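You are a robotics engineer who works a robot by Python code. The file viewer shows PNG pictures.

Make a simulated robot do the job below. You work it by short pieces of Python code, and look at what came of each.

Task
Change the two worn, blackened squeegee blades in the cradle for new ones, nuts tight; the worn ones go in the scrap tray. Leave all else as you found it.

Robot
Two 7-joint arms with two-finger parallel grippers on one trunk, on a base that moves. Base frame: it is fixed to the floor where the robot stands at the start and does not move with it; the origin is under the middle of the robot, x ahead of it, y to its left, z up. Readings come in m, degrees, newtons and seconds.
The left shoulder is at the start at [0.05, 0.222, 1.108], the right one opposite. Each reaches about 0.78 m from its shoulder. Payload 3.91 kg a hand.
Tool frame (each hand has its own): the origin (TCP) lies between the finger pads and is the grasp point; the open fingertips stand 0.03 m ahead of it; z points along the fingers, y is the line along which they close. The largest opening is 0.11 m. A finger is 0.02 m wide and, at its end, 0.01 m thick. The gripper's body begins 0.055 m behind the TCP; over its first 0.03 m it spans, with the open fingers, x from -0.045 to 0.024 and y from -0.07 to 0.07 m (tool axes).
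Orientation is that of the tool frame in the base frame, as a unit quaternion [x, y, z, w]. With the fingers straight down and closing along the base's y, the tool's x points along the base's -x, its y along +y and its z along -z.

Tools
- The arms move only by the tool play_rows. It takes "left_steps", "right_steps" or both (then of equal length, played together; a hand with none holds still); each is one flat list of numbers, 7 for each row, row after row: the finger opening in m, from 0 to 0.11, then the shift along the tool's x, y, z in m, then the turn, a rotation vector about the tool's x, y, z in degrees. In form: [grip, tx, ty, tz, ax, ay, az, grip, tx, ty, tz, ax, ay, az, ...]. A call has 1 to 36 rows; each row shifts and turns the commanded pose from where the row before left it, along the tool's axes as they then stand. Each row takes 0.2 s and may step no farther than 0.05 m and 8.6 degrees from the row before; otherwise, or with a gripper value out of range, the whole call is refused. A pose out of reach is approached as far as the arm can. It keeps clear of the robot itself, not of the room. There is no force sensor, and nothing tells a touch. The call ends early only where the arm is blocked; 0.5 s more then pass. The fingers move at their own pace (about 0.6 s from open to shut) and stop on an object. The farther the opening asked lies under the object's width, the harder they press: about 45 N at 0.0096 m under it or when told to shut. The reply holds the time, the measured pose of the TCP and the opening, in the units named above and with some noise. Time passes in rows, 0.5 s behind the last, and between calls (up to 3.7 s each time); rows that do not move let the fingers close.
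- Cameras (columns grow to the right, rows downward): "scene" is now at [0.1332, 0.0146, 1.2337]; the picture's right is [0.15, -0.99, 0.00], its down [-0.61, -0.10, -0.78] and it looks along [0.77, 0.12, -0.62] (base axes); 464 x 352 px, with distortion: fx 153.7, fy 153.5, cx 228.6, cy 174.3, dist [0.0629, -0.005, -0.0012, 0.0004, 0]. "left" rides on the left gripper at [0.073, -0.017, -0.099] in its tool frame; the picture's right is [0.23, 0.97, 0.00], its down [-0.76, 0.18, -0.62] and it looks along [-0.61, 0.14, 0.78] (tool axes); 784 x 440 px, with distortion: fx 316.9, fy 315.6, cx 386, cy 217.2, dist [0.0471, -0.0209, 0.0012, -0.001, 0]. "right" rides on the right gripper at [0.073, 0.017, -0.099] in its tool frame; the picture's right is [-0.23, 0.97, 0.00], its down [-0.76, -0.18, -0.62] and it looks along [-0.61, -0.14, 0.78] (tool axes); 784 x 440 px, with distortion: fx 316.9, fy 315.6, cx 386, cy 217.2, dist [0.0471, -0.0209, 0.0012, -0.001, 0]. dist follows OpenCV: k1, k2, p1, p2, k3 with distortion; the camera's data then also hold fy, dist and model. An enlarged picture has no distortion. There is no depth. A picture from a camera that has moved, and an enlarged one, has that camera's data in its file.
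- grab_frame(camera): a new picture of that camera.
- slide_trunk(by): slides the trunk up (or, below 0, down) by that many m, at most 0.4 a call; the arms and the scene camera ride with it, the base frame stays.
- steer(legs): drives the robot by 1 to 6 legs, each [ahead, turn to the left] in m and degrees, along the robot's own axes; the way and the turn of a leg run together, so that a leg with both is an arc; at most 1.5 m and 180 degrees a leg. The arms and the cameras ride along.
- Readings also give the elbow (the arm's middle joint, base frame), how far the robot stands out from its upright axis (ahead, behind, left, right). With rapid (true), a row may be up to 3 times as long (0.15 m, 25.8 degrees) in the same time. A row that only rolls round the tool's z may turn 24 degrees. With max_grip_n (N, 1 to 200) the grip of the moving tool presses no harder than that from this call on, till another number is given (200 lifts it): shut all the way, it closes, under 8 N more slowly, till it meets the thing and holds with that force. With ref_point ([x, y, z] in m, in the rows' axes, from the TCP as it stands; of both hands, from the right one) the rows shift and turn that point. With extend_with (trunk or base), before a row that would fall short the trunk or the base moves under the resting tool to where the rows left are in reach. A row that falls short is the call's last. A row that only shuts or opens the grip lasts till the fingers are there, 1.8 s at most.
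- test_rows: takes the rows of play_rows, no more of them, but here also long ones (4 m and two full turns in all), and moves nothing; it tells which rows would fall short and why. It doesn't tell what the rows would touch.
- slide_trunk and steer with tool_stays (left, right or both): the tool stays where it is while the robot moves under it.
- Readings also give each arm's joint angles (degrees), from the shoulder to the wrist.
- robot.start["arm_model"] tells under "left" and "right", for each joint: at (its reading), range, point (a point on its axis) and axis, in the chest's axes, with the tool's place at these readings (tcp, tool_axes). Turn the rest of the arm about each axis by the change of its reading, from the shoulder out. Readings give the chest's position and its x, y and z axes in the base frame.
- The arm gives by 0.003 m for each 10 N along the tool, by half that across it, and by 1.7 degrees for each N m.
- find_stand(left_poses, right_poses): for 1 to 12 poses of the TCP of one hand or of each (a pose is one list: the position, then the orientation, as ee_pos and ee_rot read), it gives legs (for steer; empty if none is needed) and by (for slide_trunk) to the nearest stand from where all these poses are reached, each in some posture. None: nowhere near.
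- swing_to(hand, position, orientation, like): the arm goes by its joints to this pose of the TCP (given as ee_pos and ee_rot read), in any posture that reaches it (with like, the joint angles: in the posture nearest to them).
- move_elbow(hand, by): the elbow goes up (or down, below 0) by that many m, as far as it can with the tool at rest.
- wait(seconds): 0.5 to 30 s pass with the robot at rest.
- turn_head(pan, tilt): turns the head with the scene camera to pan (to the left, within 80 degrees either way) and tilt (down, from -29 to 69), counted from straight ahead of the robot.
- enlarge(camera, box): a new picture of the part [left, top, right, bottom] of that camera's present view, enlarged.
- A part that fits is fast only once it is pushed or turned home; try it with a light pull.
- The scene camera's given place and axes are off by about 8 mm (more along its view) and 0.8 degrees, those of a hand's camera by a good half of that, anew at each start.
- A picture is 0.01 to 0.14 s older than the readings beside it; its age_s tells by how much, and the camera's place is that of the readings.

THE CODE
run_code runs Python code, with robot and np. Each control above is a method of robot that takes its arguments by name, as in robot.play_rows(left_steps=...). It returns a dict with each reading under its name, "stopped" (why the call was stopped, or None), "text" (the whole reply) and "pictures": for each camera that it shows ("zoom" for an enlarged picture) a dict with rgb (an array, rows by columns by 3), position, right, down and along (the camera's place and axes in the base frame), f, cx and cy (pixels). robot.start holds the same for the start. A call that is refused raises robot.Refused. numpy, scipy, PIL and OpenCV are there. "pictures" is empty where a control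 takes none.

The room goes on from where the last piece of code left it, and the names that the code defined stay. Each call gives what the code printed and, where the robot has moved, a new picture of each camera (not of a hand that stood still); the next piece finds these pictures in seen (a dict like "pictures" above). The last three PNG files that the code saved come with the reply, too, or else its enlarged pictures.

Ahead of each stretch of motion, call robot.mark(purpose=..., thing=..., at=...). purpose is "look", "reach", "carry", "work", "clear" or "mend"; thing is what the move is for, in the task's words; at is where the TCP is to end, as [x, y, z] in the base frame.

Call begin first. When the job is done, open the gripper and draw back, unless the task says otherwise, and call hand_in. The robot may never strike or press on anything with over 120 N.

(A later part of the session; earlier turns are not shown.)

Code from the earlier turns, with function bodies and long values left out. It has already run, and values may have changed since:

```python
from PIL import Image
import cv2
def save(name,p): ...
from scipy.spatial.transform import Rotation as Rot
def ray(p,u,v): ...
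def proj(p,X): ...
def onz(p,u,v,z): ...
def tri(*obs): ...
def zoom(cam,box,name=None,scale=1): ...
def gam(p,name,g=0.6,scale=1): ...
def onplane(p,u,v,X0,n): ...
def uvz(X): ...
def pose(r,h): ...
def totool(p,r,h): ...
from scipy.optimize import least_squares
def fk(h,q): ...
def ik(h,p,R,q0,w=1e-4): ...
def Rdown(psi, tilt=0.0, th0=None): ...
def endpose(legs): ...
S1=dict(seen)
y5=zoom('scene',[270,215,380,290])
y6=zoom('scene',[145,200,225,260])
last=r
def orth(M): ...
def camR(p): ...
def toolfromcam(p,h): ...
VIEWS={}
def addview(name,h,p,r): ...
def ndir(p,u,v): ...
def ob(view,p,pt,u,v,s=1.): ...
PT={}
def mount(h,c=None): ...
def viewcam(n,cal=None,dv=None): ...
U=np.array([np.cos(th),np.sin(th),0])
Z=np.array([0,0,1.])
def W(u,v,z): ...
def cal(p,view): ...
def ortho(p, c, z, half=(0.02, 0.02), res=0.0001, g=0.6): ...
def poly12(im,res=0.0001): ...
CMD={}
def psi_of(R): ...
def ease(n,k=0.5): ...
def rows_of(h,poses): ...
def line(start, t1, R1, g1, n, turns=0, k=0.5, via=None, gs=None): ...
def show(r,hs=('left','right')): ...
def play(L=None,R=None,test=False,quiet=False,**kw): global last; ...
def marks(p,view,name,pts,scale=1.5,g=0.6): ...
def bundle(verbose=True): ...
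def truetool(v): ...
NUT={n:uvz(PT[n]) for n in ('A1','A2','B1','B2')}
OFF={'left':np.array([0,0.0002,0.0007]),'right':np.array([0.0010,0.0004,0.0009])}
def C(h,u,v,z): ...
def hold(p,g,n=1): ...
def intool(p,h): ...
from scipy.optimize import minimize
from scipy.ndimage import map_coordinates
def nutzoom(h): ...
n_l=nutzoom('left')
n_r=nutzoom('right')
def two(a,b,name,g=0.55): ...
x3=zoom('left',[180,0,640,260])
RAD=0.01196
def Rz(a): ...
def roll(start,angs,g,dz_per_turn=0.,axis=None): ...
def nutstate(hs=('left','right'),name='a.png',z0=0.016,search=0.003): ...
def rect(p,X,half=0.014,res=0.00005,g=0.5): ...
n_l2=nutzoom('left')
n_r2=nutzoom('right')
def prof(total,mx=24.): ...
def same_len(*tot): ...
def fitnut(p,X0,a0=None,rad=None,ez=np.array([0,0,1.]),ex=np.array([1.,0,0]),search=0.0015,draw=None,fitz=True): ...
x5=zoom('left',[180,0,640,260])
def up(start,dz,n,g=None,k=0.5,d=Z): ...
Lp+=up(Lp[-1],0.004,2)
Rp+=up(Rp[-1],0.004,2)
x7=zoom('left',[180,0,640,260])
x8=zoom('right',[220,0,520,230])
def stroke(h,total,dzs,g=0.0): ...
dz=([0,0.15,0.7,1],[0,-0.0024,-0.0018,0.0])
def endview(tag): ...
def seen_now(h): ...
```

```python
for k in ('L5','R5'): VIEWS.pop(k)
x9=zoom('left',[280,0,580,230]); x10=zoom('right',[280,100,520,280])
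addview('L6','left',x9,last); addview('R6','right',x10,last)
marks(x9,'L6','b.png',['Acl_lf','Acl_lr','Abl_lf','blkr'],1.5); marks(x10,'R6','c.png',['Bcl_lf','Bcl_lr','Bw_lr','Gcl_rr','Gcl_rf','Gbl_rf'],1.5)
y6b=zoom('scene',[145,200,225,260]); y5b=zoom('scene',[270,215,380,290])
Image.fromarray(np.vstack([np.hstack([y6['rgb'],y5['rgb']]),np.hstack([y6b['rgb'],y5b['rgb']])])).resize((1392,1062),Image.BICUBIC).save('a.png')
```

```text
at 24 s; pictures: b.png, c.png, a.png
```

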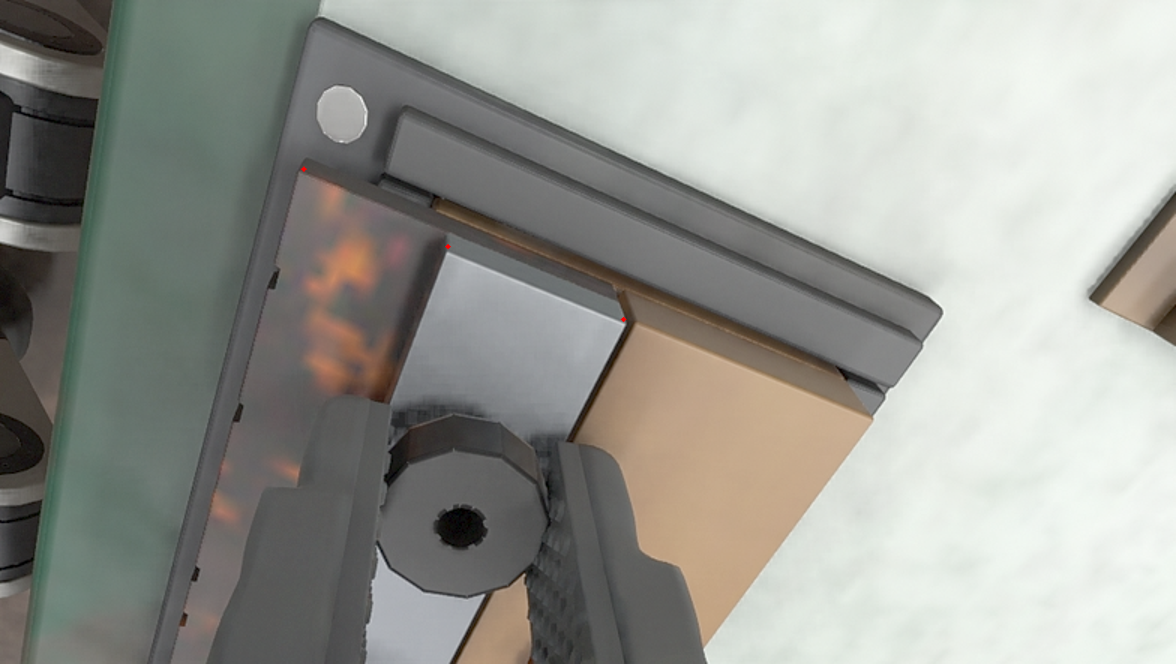

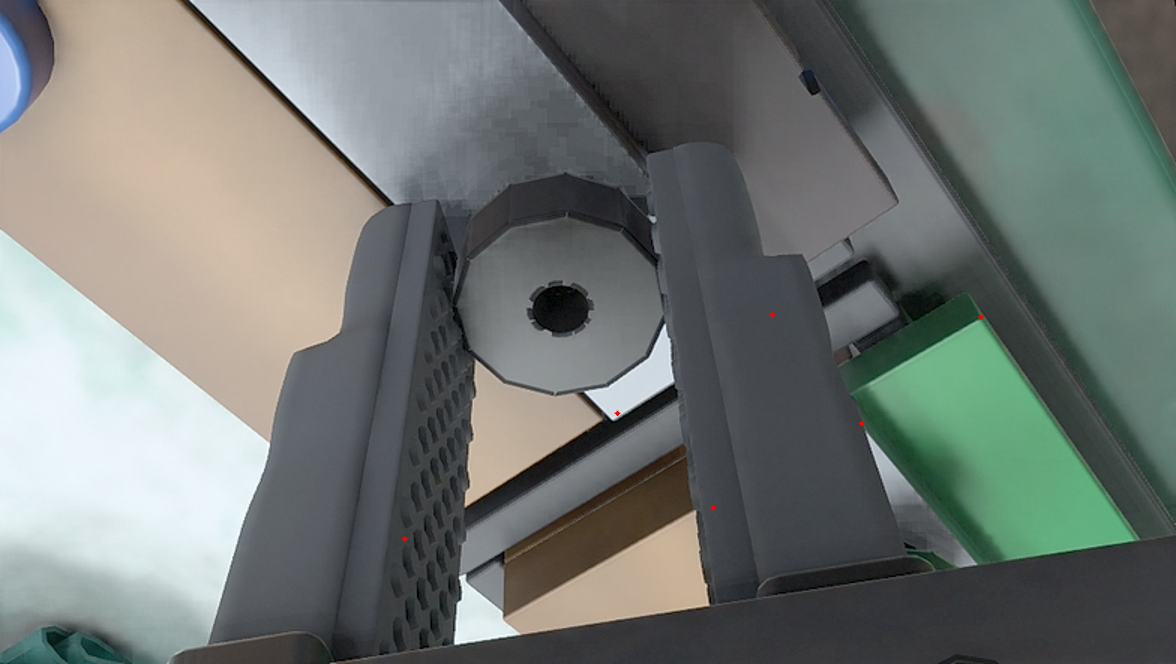

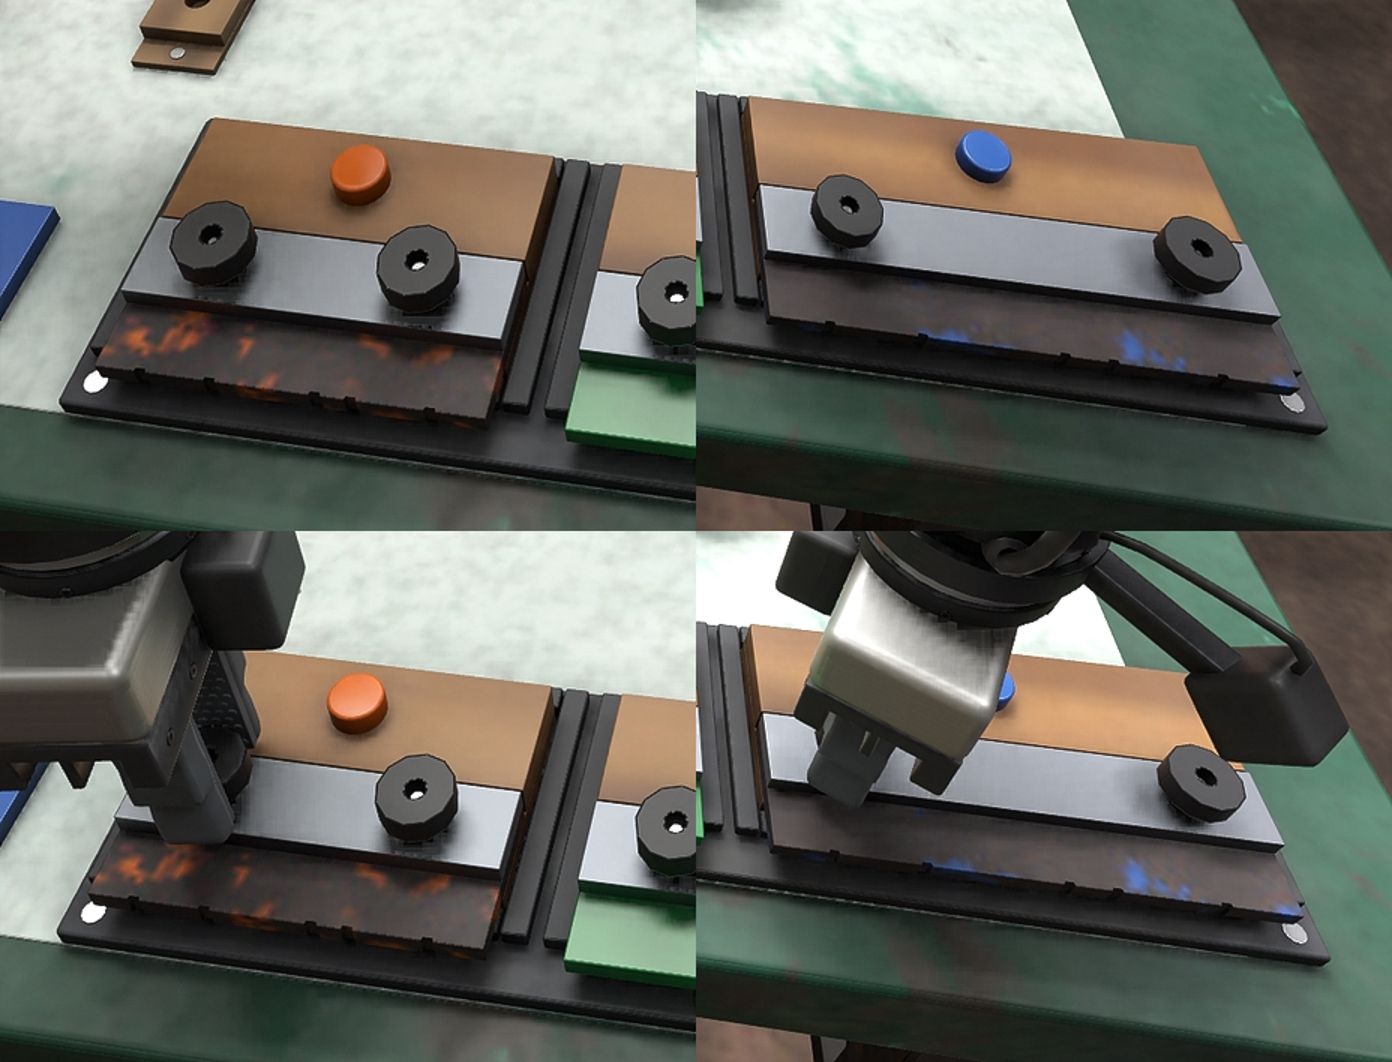

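```python
def shift(a,b,box,m=8):
    x0,y0,x1,y1=box; f=lambda p:cv2.resize((p['rgb']/255.).astype(np.float32).mean(2)**0.5,None,fx=4,fy=4,interpolation=cv2.INTER_CUBIC)
    A,B=f(a),f(b); T=A[y0*4:y1*4,x0*4:x1*4]; X0,Y0=max(x0-m,0),max(y0-m,0); Sx=B[Y0*4:(y1+m)*4,X0*4:(x1+m)*4]
    R_=cv2.matchTemplate(Sx,T,cv2.TM_CCOEFF_NORMED); _,v,_,l=cv2.minMaxLoc(R_); return np.array([l[0]/4+X0-x0,l[1]/4+Y0-y0]),round(v,2)
def lift(a=None,b=None):
    a=a or zoom('scene',[145,200,225,260]); b=b or zoom('scene',[270,215,380,290])
    sa=shift(y6,a,(375,240,440,310)); sb=shift(y5,b,(380,270,430,295))
    for n,ref,cur,box,s0 in [('A left',y6,a,(80,215,150,252),sa),('A right',y6,a,(235,232,318,275),sa),('B left',y5,b,(55,200,180,232),sb),('B right',y5,b,(270,222,390,255),sb)]:
        s,v=shift(ref,cur,box); print(n,s-s0[0],v,end=' | ')
    print(sa,sb)
lift(y6b,y5b)
def cycle(hs=('left','right'),back=330,fwd=330,tens=0.0018,pitch=0.001,pre=0.0018):
    P={}
    for h in hs:
        p=up(CMD[h],-pre,1); p+=hold(p[-1],0.034); p+=roll(p[-1],prof(-back),0.034); p+=hold(p[-1],0.0)
        a=prof(fwd); s=np.cumsum(a)/fwd
        p+=[(q[0]+Z*(pitch*fwd/360*x+np.interp(x,[0.6,1],[0,tens])),q[1],0.0) for q,x in zip(roll(p[-1],a,0.0),s)]
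        P[h]=p
    return play(P.get('left'),P.get('right'),rapid=True)
r=cycle(); nutstate(z0=0.0165); lift()
```

```text
A left [-3.5  -1.25] 0.86 | A right [-1.  -0.5] 0.98 | B left [ 1.  -1.5] 0.95 | B right [ 0.75 -1.75] 0.99 | (array([-0.75, -0.5 ]), 1.0) (array([2.  , 0.25]), 0.99)
t 31.4 stopped None
left uvz [0.5985 0.1614 0.8696] psi 99.2 err mm [0.4 1.8 0.8] rot [ 0.  -0.   0.2] w 0.0231 q [75.2, 61.2, -84.0, 126.2, -99.8, 88.5, 164.1]
right uvz [ 0.5992 -0.1809  0.8704] psi -116.3 err mm [ 1.4 -0.6  1.8] rot [ 0.3 -0.   0.2] w 0.0241 q [98.5, 38.6, -109.7, 121.9, -91.8, 74.0, -161.7]
left nut in tool mm [-0.31 -0.07 17.02] ang 5.2 score 69.0 world [0.5982 0.1599 0.8521] | cam err [-0.  -0.7 -0.2] [ 0.05  0.1  -0.03]
right nut in tool mm [ 0.31 -0.15 17.09] ang 3.1 score 68.0 world [ 0.5986 -0.1814  0.8534] | cam err [ 0.2 -1.   2. ] [0.2  0.12 0.16]
A left [-0.5  0. ] 0.86 | A right [ 0.75 -2.25] 0.98 | B left [ 4.   -0.75] 0.95 | B right [ 2.5  -1.25] 0.99 | (array([0.25, 2.5 ]), 1.0) (array([-0.5 ,  2.25]), 0.99)
at 31 s; pictures: scene, a.png
```

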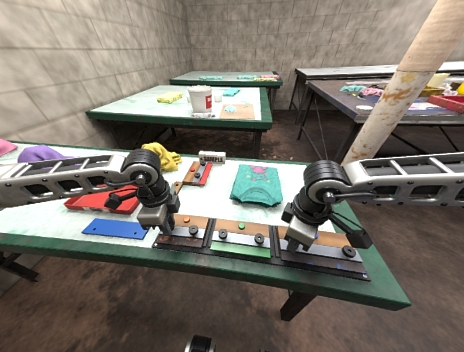

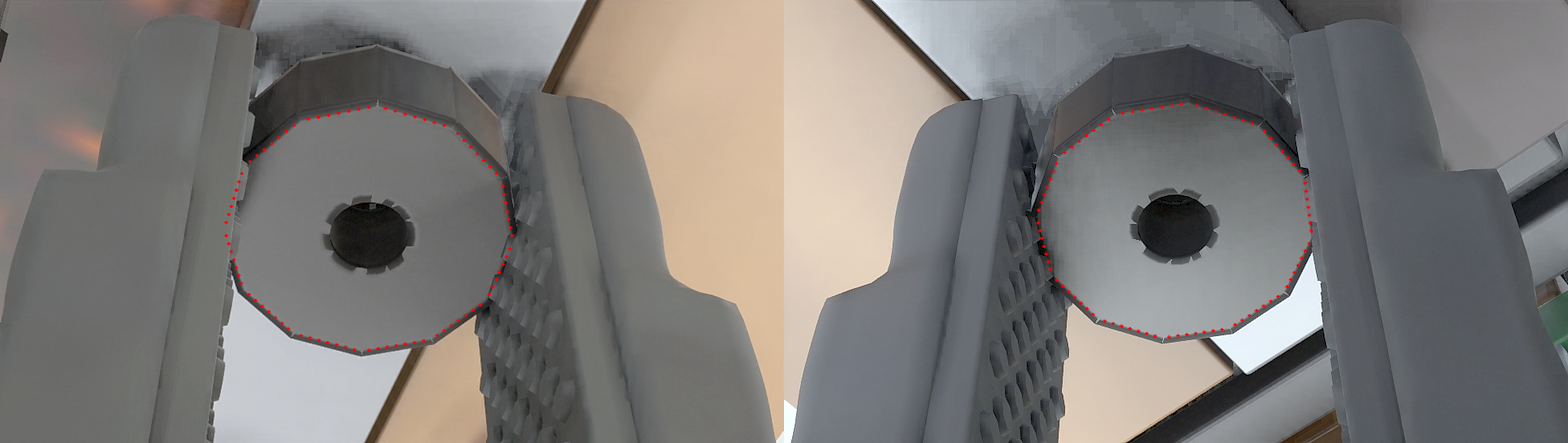

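```python
x11=zoom('left',[280,0,580,230]); x12=zoom('right',[280,100,520,280])
addview('L7','left',x11,last); addview('R7','right',x12,last)
marks(x11,'L7','b.png',['Acl_lf','Acl_lr','Abl_lf','blkr'],1.5); marks(x12,'R7','c.png',['Bcl_lf','Bcl_lr','Bw_lr','Gcl_rr','Gcl_rf','Gbl_rf'],1.5)
def track(a,b,pts):
    f=lambda p:(255*(p['rgb']/255.)**0.6).astype(np.uint8).mean(2).astype(np.uint8)
    p0=(np.array(pts,np.float32)+0.5)/1.5-0.5
    p1,s,e=cv2.calcOpticalFlowPyrLK(f(a),f(b),p0.reshape(-1,1,2),None,winSize=(15,15),maxLevel=2); return p0,p1[:,0]
def pnp(p,h,uv,X,view):
    # squeegee pose relative to nominal, seen from calibrated view; returns shift at the stud
    q=cal(p,view); c=PT['A1' if h=='left' else 'B1']
    f=lambda x:np.r_[(proj(q,c+Rot.from_rotvec(x[3:]*1e-2).apply(X-c)+x[:3]*1e-3)-uv).ravel()/0.7,x[3:]/np.array([1,1,2]),x[:3]/10]
    s=least_squares(f,np.zeros(6)); return uvz(s.x[:3]).round(2),np.degrees(uvz(s.x[3:])*1e-2).round(2),np.abs(s.fun).max().round(1)
ptsL=[(304,172),(450,252),(627,323),(873,419)]; XL=np.array([PT['Abl_lf'],PT['Acl_lf'],PT['Acl_lr'],W(0.6563,0.1894,0.8286)])
p0,p1=track(x9,x11,ptsL); print(p1-p0); print(pnp(x9,'left',p0,XL,'L6'),pnp(x11,'left',p1,XL,'L7'))
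```

```text
[[-0.0737  2.0392]
 [-1.5851 -0.2312]
 [-2.7502 -1.6579]
 [-0.386  -1.3341]]
(array([0.53, 0.02, 1.65]), array([0.31, 0.12, 0.28]), np.float64(1.2)) (array([ 0.15, -0.1 ,  0.69]), array([ 0.12, -0.68,  1.02]), np.float64(1.5))
at 31 s; pictures: b.png, c.png
```

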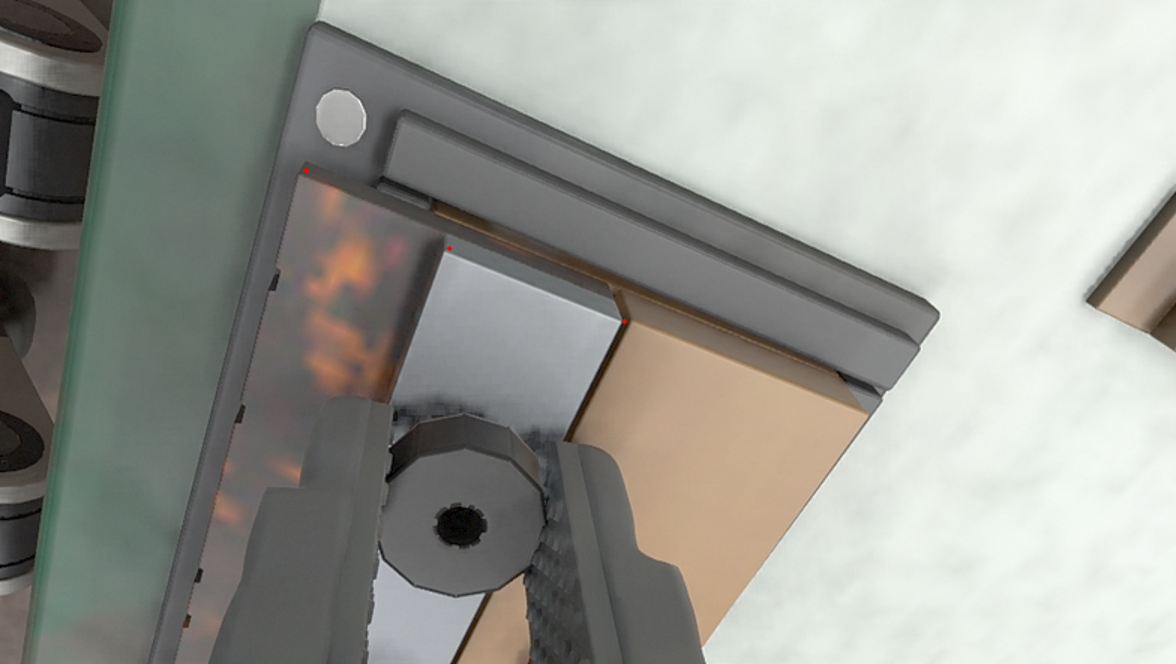

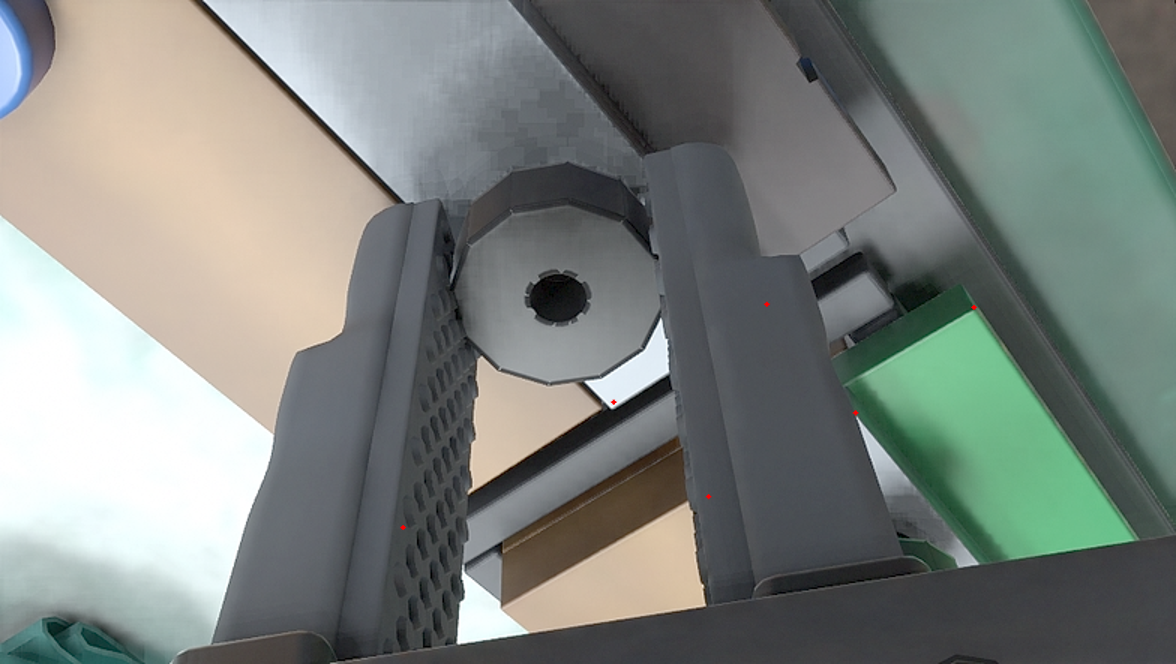

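```python
TURN={'A1':984,'B1':979}
r=cycle(tens=0.0028,pitch=0.00125,pre=0.0023); ns=nutstate(z0=0.0165)
for k in TURN: TURN[k]+=330
ptsR=[(898,203),(810,82),(613,421)]; XR=np.array([W(0.5631,-0.1502,0.8223),onz(cal(x10,'R6'),810/1.5,82/1.5,0.824)-Z*0.0017,PT['Bcl_lr']])
def endcheck(tag):
    a=zoom('left',[280,0,580,230]); b=zoom('right',[280,100,520,280]); addview('L'+tag,'left',a,last); addview('R'+tag,'right',b,last)
    marks(a,'L'+tag,'b.png',['Acl_lf','Acl_lr','Abl_lf','blkr'],1.5); marks(b,'R'+tag,'c.png',['Bcl_lf','Bcl_lr','Bw_lr','Gcl_rr','Gcl_rf','Gbl_rf',XR[0]],1.5)
    p0,p1=track(x9,a,ptsL); print('A',pnp(a,'left',p1,XL,'L'+tag))
    p0,p1=track(x10,b,ptsR+[(981,318)]); print('B rel. G (px)',(p1-p0)[:3]-(p1-p0)[3])
    VIEWS.pop('L'+tag); VIEWS.pop('R'+tag)
endcheck('8'); print({k:0.848+0.00125*v/360 for k,v in TURN.items()})
```

```text
t 38.8 stopped None
left uvz [0.5989 0.1597 0.8728] psi 99.0 err mm [0.9 0.1 2.3] rot [ 0.1 -0.2  0. ] w 0.0244 q [76.4, 61.0, -84.8, 126.5, -99.5, 88.5, 164.6]
right uvz [ 0.5974 -0.18    0.8721] psi -116.3 err mm [-0.4  0.3  1.8] rot [-0.1 -0.1  0.2] w 0.0232 q [99.0, 38.4, -109.8, 122.1, -91.6, 74.3, -161.3]
left nut in tool mm [ 0.22 -0.11 17.1 ] ang 8.4 score 73.0 world [0.5985 0.1595 0.8553] | cam err [ 0.1 -0.8  1.5] [ 0.11 -0.21 -0.02]
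right nut in tool mm [-1.02 -0.19 17.75] ang 5.1 score 69.0 world [ 0.5977 -0.1797  0.8545] | cam err [-1.2 -0.8  2. ] [-0.1  -0.13  0.28]
A (array([-1.03, -0.15,  0.71]), array([-1.53, -1.47, -1.99]), np.float64(8.5))
B rel. G (px) [[ 0.3412 -8.0236]
 [ 1.7305 -6.3868]
 [ 6.2461 -9.7093]]
{'A1': 0.8525625, 'B1': 0.8525451388888888}
at 39 s; pictures: scene, left, a.png, b.png, c.png
```

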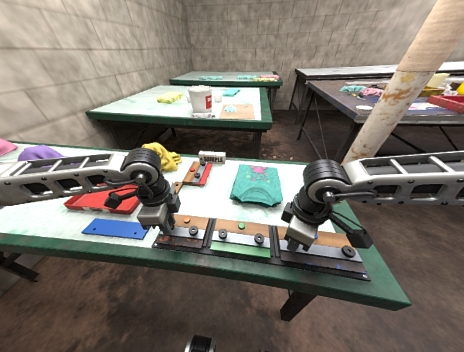

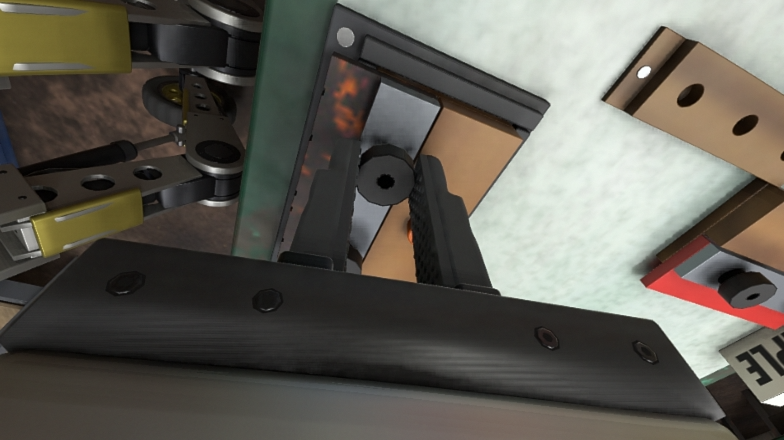

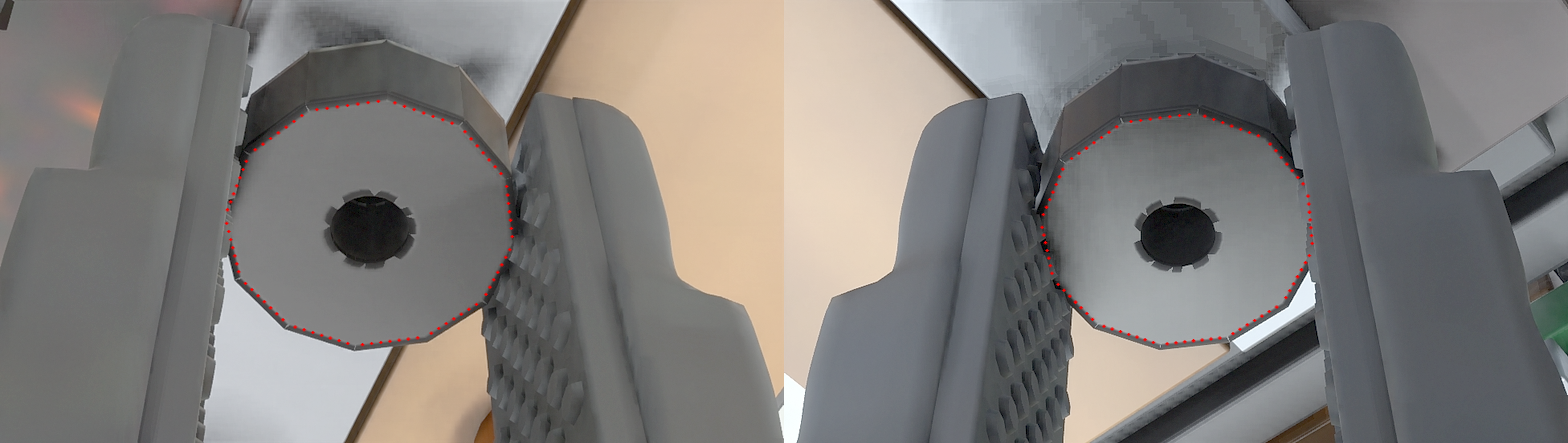

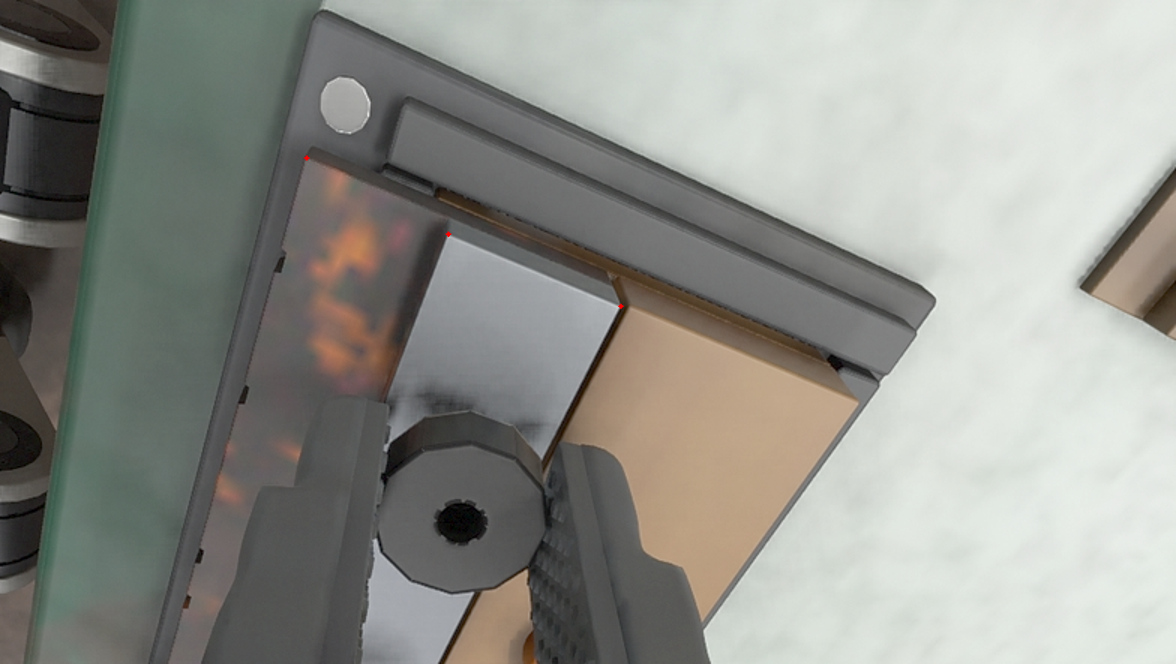

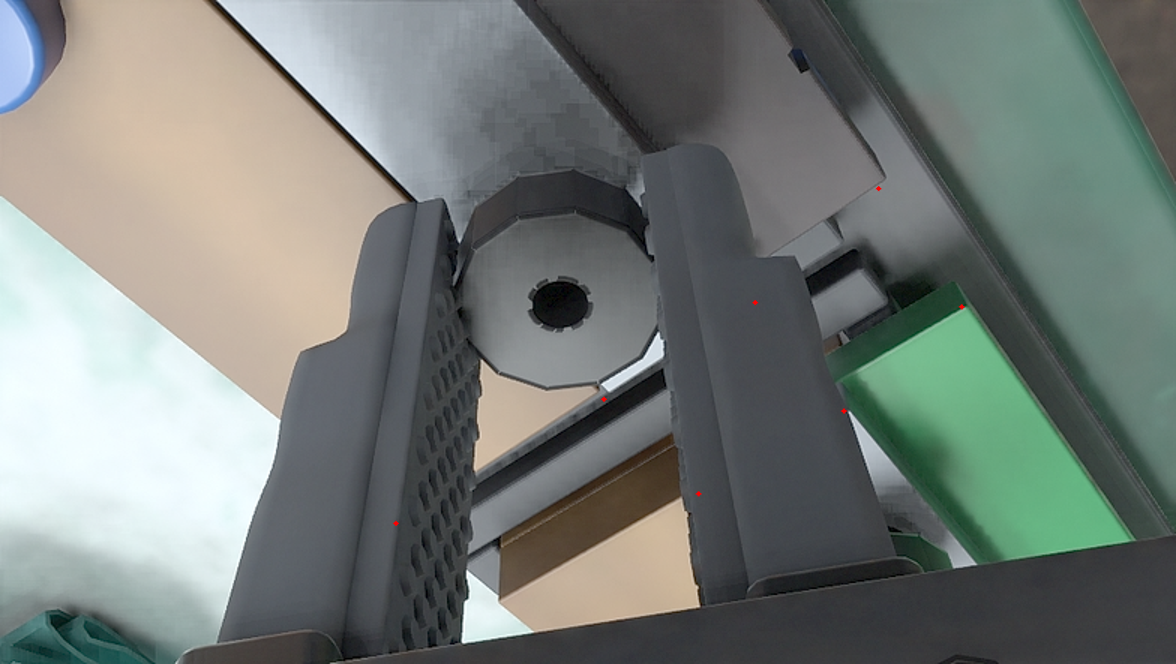

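```python
im=ortho(cal(S1['scene'],'S1'),(0.76,0.08),0.80,(0.28,0.52),0.0008,0.9).copy()
for u in np.arange(0.5,1.04,0.05):
    y=int((1.04-u)/0.0008); cv2.line(im,(0,y),(im.shape[1],y),(0,0,255),1); cv2.putText(im,'%.2f'%u,(2,y-2),0,0.4,(0,0,0))
for v in np.arange(-0.4,0.6,0.1):
    x=int((0.6-v)/0.0008); cv2.line(im,(x,0),(x,im.shape[0]),(0,0,255),1); cv2.putText(im,'%.1f'%v,(x+2,12),0,0.4,(255,255,0))
Image.fromarray(im).save('a.png')
im=ortho(cal(S1['right'],'R1'),(0.78,-0.15),0.80,(0.16,0.26),0.0005,0.9).copy()
for u in np.arange(0.65,.94,0.05):
    y=int((.94-u)/0.0005); cv2.line(im,(0,y),(im.shape[1],y),(0,0,255),1); cv2.putText(im,'%.2f'%u,(2,y-2),0,0.4,(0,0,0))
for v in np.arange(-0.4,0.11,0.1):
    x=int((0.11-v)/0.0005); cv2.line(im,(x,0),(x,im.shape[0]),(0,0,255),1); cv2.putText(im,'%.1f'%v,(x+2,12),0,0.4,(255,255,0))
Image.fromarray(im).save('b.png')
```

```text
at 39 s; pictures: a.png, b.png
```

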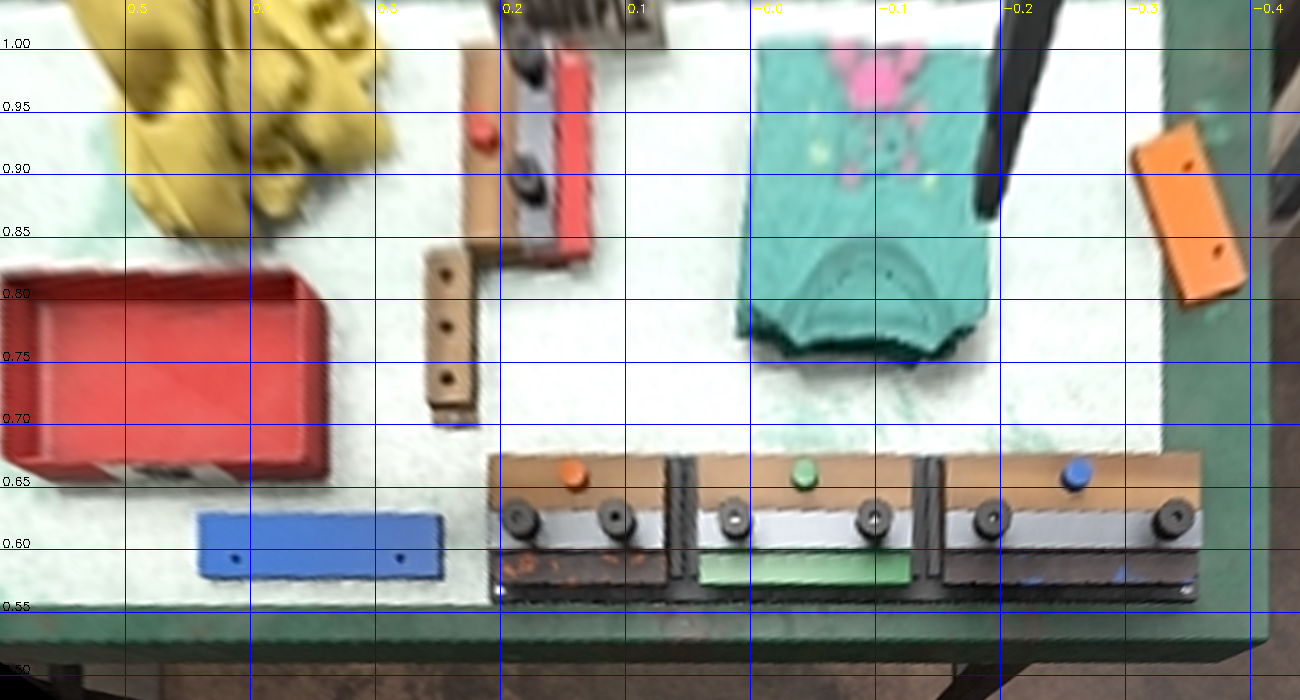

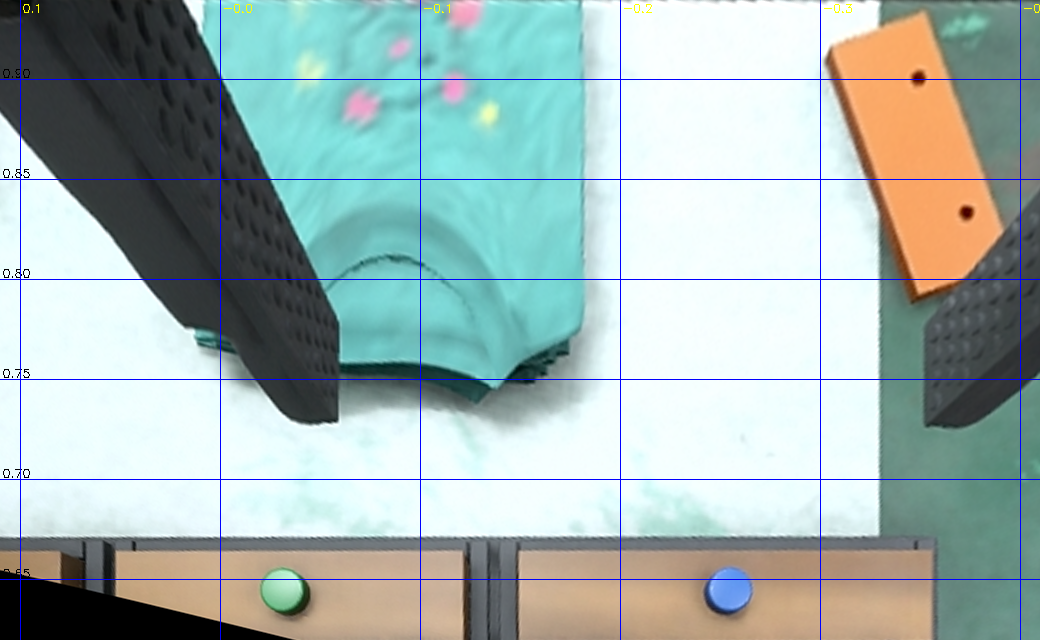

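```python
PARK={'A1':(0.78,0.165),'A2':(0.78,0.095),'B1':(0.72,-0.22),'B2':(0.72,-0.29)}
OFF['left']=np.array([0.0002,0.0003,0.0009]); OFF['right']=np.array([0.0003,-0.0003,0.0009])
robot.mark(purpose='carry',thing='first nuts to the table',at=W(*PARK['A1'],0.835).tolist())
P={}
for h,n,psi in (('left','A1',207),('right','B1',-28)):
    p=up(CMD[h],0.018,2,k=0); a=p[-1]; e=C(h,*PARK[n],0.848)
    p+=line(a,e,Rdown(psi),0.0,13,turns=-1,k=0.25,via=[a[0]+Z*0.02,e+Z*0.06]); P[h]=p
    print(h,np.array(rows_of(h,p)).reshape(-1,7).sum(0),np.abs(np.array(rows_of(h,p)).reshape(-1,7)).max(0))
play(P['left'],P['right'],test=True)
r=play(P['left'],P['right'],rapid=True)
ns=nutstate(z0=0.017)
c1=proj(cal(S1['scene'],'S1'),W(*PARK['A1'],0.825))[0]; c2=proj(cal(S1['scene'],'S1'),W(*PARK['B1'],0.825))[0]
a=zoom('scene',[c1[0]-16,c1[1]-12,c1[0]+16,c1[1]+12]); b=zoom('scene',[c2[0]-16,c2[1]-12,c2[0]+16,c2[1]+12]); two(a,b,'b.png',0.6)
```

```text
left [  0.       0.1023  -0.033    0.0234   0.      -0.     252.    ] [ 0.      0.0226  0.0176  0.0105  0.      0.     21.7934]
right [  0.      -0.0507   0.0467   0.0232   0.       0.     271.5   ] [ 0.      0.0151  0.0146  0.0105  0.      0.     23.4797]
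every row is in reach
t 42.2 stopped None
left uvz [0.7783 0.1643 0.8486] psi -153.0 err mm [-1.5 -0.4  1.5] rot [-0.2 -0.5 -0. ] w 0.0244 q [81.0, 38.7, -88.8, 77.8, -96.2, 83.8, -113.3]
right uvz [ 0.72   -0.2213  0.849 ] psi -28.0 err mm [ 0.3 -1.6  1.9] rot [ 0.  -0.3  0. ] w 0.0232 q [99.4, 33.8, -116.4, 93.5, -83.2, 68.5, 84.2]
left nut in tool mm [ 0.17 -0.13 17.33] ang 8.3 score 70.0 world [0.7785 0.1633 0.8308] | cam err [-1.1 -1.9  0.6] [-0.18 -0.35 -0.  ]
right nut in tool mm [-0.79 -0.16 17.41] ang 4.9 score 56.0 world [ 0.7201 -0.2207  0.8311] | cam err [ 1.5 -1.5  1. ] [ 0.02 -0.24  0.08]
at 42 s; pictures: scene, right, left, a.png, b.png
```

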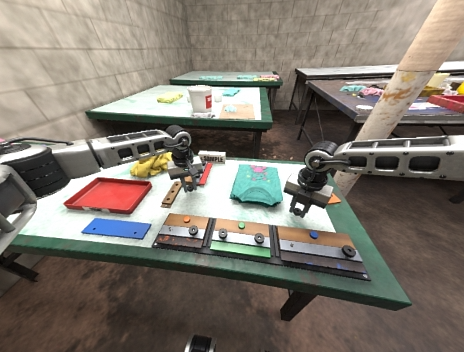

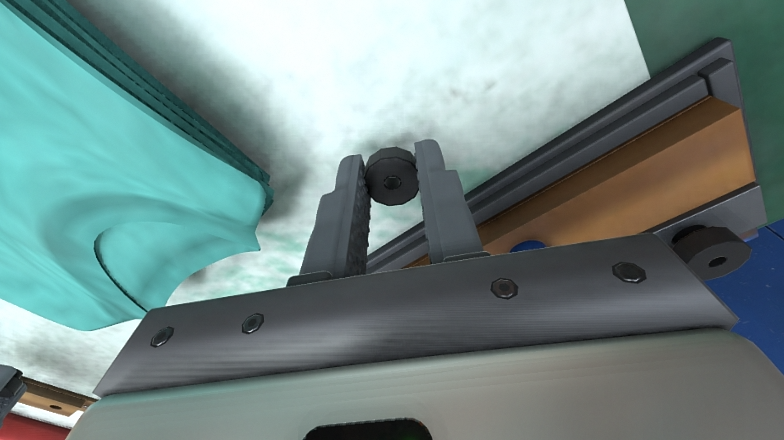

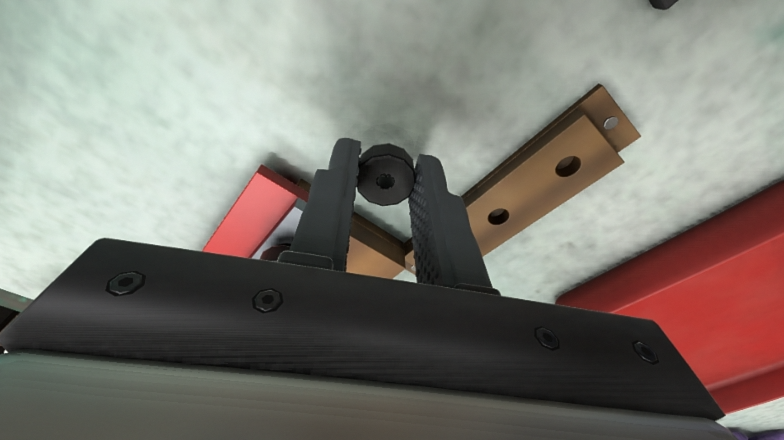

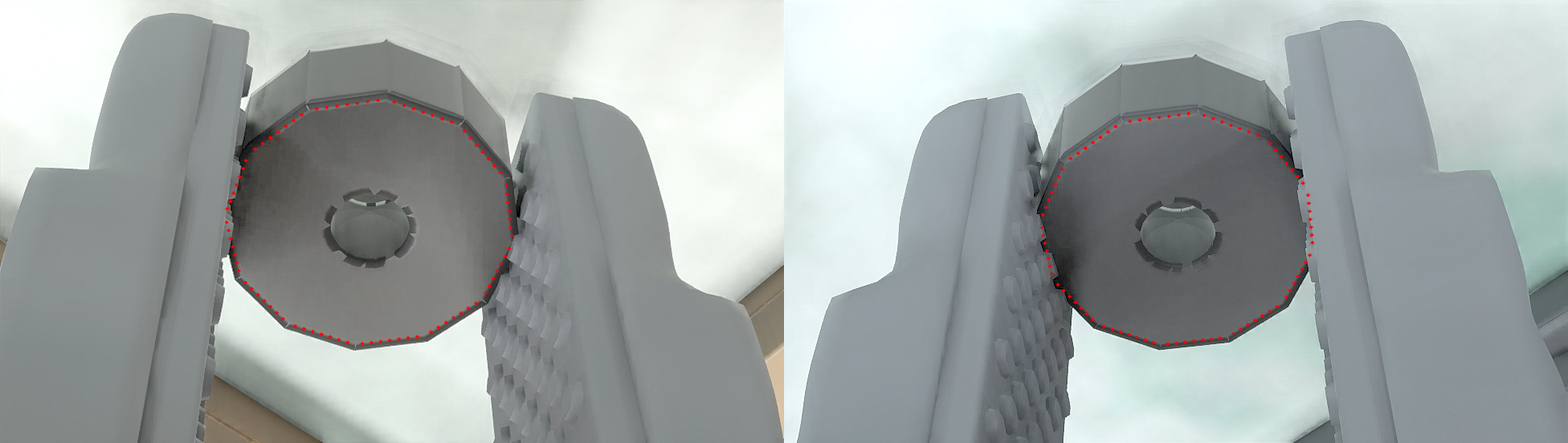

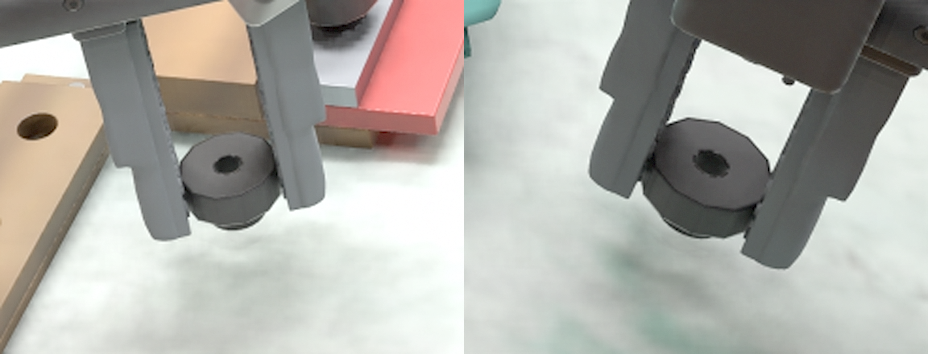

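```python
y6c=zoom('scene',[150,208,200,246]); y5c=zoom('scene',[270,222,320,260])
Image.fromarray(np.hstack([y6c['rgb'],y5c['rgb']])).resize((1392,531),Image.BICUBIC).save('a.png')
def measure(p,X0,pts):
    q=cal(p,'S1'); n=q['position']-X0; n[2]=0; n/=np.linalg.norm(n)
    return [(onplane(q,u,v,X0,n)-X0) for u,v in pts]
for X in measure(a,W(0.7785,0.1633,0.8308),[(228,163),(240,229),(238,222),(218,222),(262,216)]): print(X*1e3)
```

```text
[-0.5306  0.6769  1.0204]
[ -0.9336   1.191  -23.3174]
[ -1.0044   1.2812 -20.6169]
[ -4.1396   5.2807 -18.9414]
[  2.9917  -3.8163 -20.4706]
at 42 s; pictures: a.png
```

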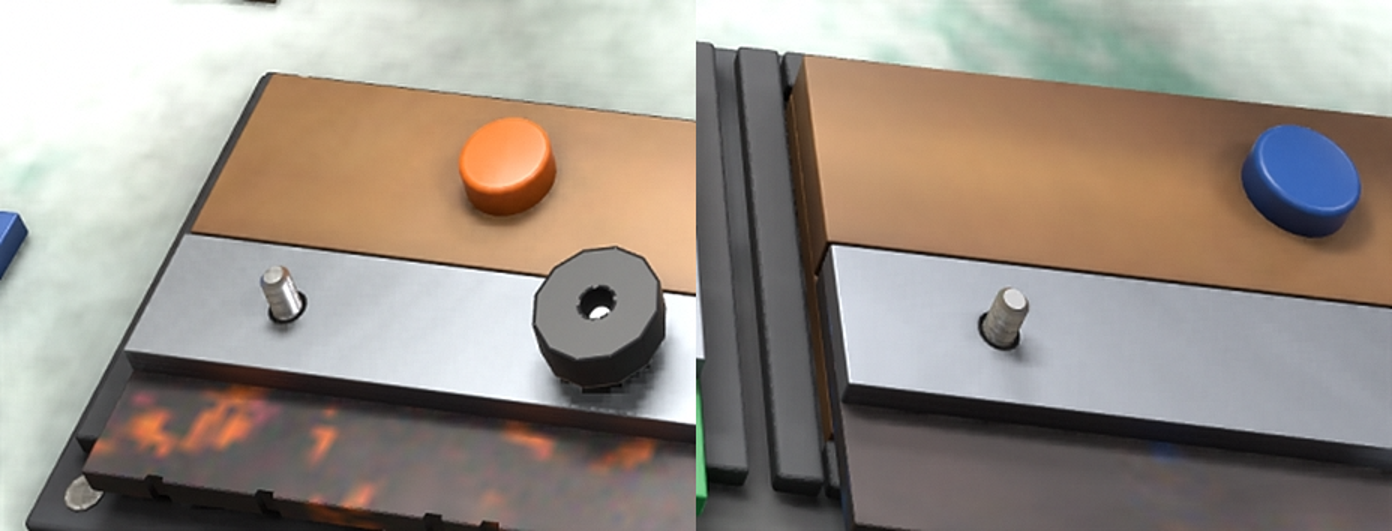

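```python
P={}
for h,dz in (('left',-0.0137),('right',-0.0140)):
    p=up(CMD[h],dz,3); p+=hold(p[-1],0.0)+hold(p[-1],0.036); P[h]=p
r=play(P['left'],P['right'])
ns=nutstate(z0=0.017)
NUTP={'A1':ns['left'],'B1':ns['right']}; NUTCMD={'A1':list(CMD['left']),'B1':list(CMD['right'])}
```

```text
t 43.9 stopped None
left uvz [0.7802 0.1652 0.8353] psi -152.9 err mm [0.4 0.5 1.9] rot [-0.1 -0.   0.1] w 0.0363 q [79.7, 37.8, -89.2, 76.0, -96.5, 82.7, -114.0]
right uvz [ 0.72   -0.2201  0.8358] psi -28.1 err mm [ 0.3 -0.4  2.7] rot [ 0.  -0.3 -0.1] w 0.0363 q [97.7, 33.2, -116.8, 92.7, -84.3, 67.2, 84.5]
left nut in tool mm [ 0.1  -0.12 19.18] ang 8.6 score 84.0 world [0.7804 0.1638 0.8157] | cam err [ 0.8 -1.9  1. ] [-0.2   0.05  0.  ]
right nut in tool mm [-0.29 -0.51 18.45] ang 4.9 score 83.0 world [ 0.7201 -0.2205  0.8164] | cam err [ 0.4 -2.3  0.8] [-0.12 -0.19 -0.07]
at 44 s; pictures: scene, right, left, a.png
```

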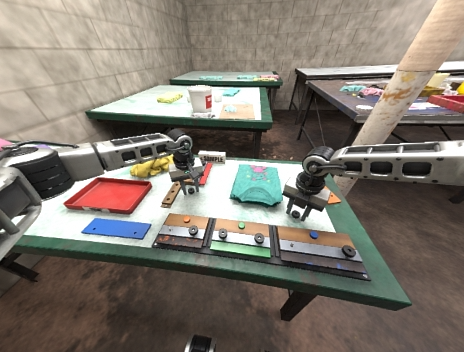

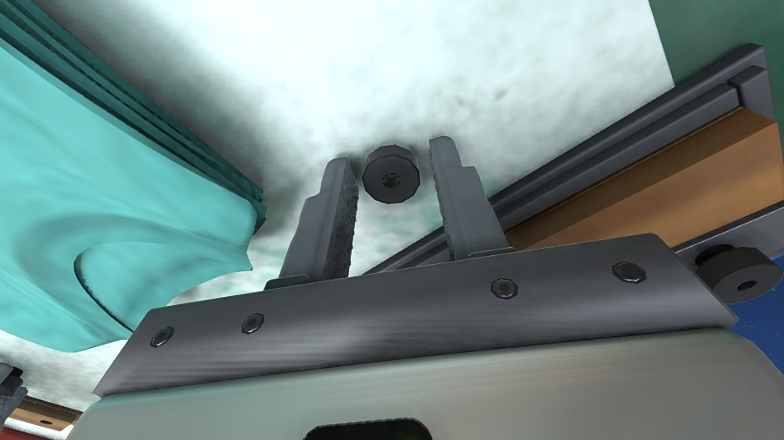

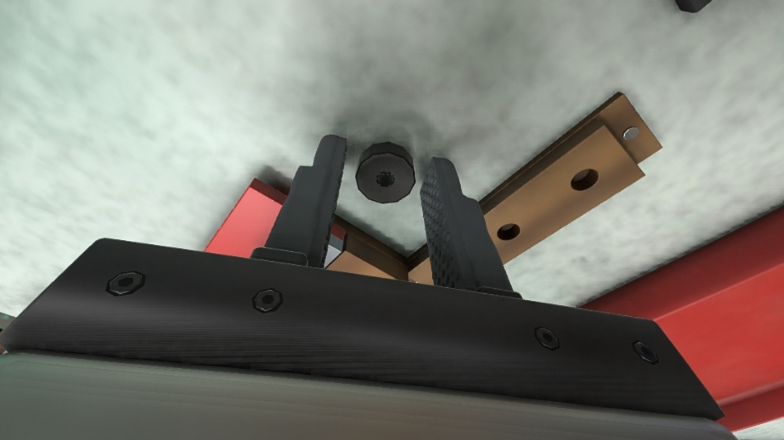

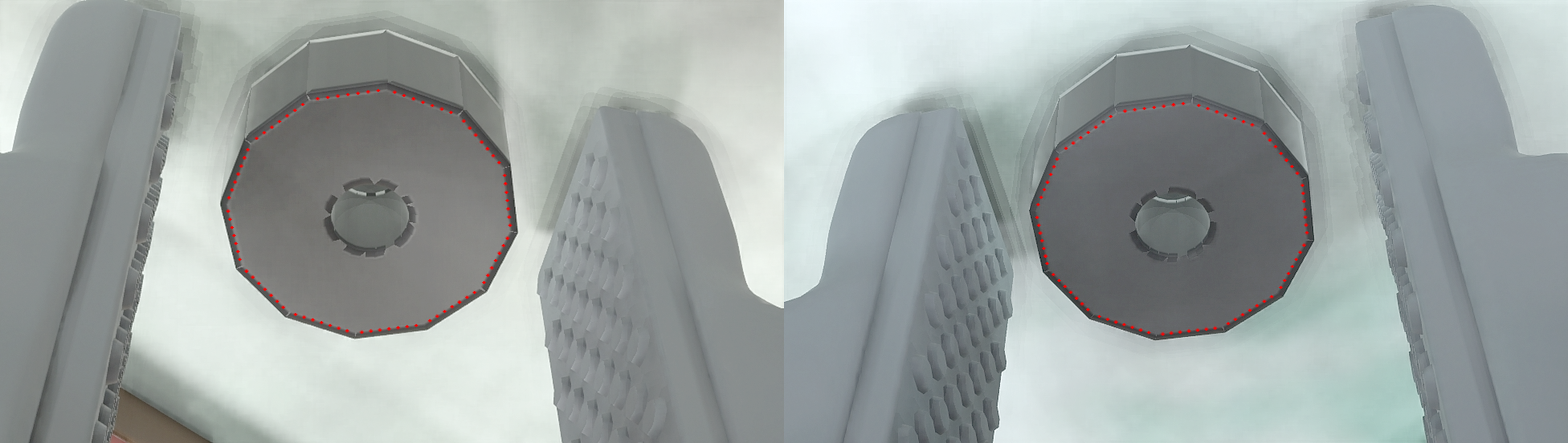

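```python
robot.mark(purpose='reach',thing='second nut of each worn squeegee',at=W(*NUT['A2'][:2],0.864).tolist())
def hop(h,e,R1,g,n,turns=0,lift0=0.02,drop=0.02,top=0.03,n0=2,n1=2,g0=None,k=0.25):
    a=CMD[h]; p=up(a,lift0,n0,g=g0,k=0) if n0 else []; a=p[-1] if p else a; b=e+Z*drop; zt=max(a[0][2],b[2])+top
    p+=line(a,b,R1,g,n,turns=turns,k=k,via=[np.r_[a[0][:2],zt],np.r_[b[:2],zt]])
    if n1: p+=[(b-Z*drop*s,R1,g) for s in 1-(1-np.linspace(0,1,n1+1)[1:])**1.5]
    return p
def clearance(p): print('path z tips',[round(q[0][2]-0.03,3) for q in p]); print('   u',[round(q[0]@U,3) for q in p])
Lp=hop('left',C('left',*NUT['A2'][:2],0.864),Rdown(135),0.038,7,lift0=0.03,drop=0.022,top=0.025)
Rp=hop('right',C('right',*NUT['B2'][:2],0.864),Rdown(-105),0.038,7,lift0=0.03,drop=0.022,top=0.025)
clearance(Lp); clearance(Rp)
play(Lp,Rp,test=True); r=play(Lp,Rp,rapid=True); ns=nutstate()
```

```text
path z tips [np.float64(0.818), np.float64(0.833), np.float64(0.848), np.float64(0.861), np.float64(0.869), np.float64(0.872), np.float64(0.869), np.float64(0.863), np.float64(0.855), np.float64(0.841), np.float64(0.833)]
   u [np.float64(0.78), np.float64(0.78), np.float64(0.772), np.float64(0.749), np.float64(0.711), np.float64(0.667), np.float64(0.629), np.float64(0.605), np.float64(0.598), np.float64(0.598), np.float64(0.598)]
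path z tips [np.float64(0.818), np.float64(0.833), np.float64(0.848), np.float64(0.861), np.float64(0.869), np.float64(0.872), np.float64(0.869), np.float64(0.863), np.float64(0.855), np.float64(0.841), np.float64(0.833)]
   u [np.float64(0.72), np.float64(0.72), np.float64(0.715), np.float64(0.699), np.float64(0.673), np.float64(0.645), np.float64(0.619), np.float64(0.603), np.float64(0.598), np.float64(0.598), np.float64(0.598)]
every row is in reach
t 46.6 stopped None
left uvz [0.5984 0.089  0.8657] psi 135.0 err mm [ 0.3 -0.6  2.6] rot [-0.1 -0.1 -0. ] w 0.0377 q [80.4, 47.0, -91.3, 123.9, -100.2, 86.7, -147.5]
right uvz [ 0.599  -0.3117  0.8647] psi -104.8 err mm [ 0.6 -2.1  1.6] rot [ 0.1 -0.1  0.2] w 0.038 q [109.3, 62.1, -124.6, 124.8, -92.6, 70.6, 165.0]
left nut in tool mm [ 0.71 -0.09 15.84] ang -0.0 score 84.0 world [0.5979 0.0891 0.8488] | cam err [ 0.4 -1.2  0.4] [-0.07  0.   -0.05]
right nut in tool mm [-1.84 -0.26 17.37] ang -0.4 score 84.0 world [ 0.5997 -0.3103  0.8479] | cam err [ 0.5 -2.9  2.7] [-0.04 -0.09  0.15]
at 47 s; pictures: scene, right, left, a.png
```

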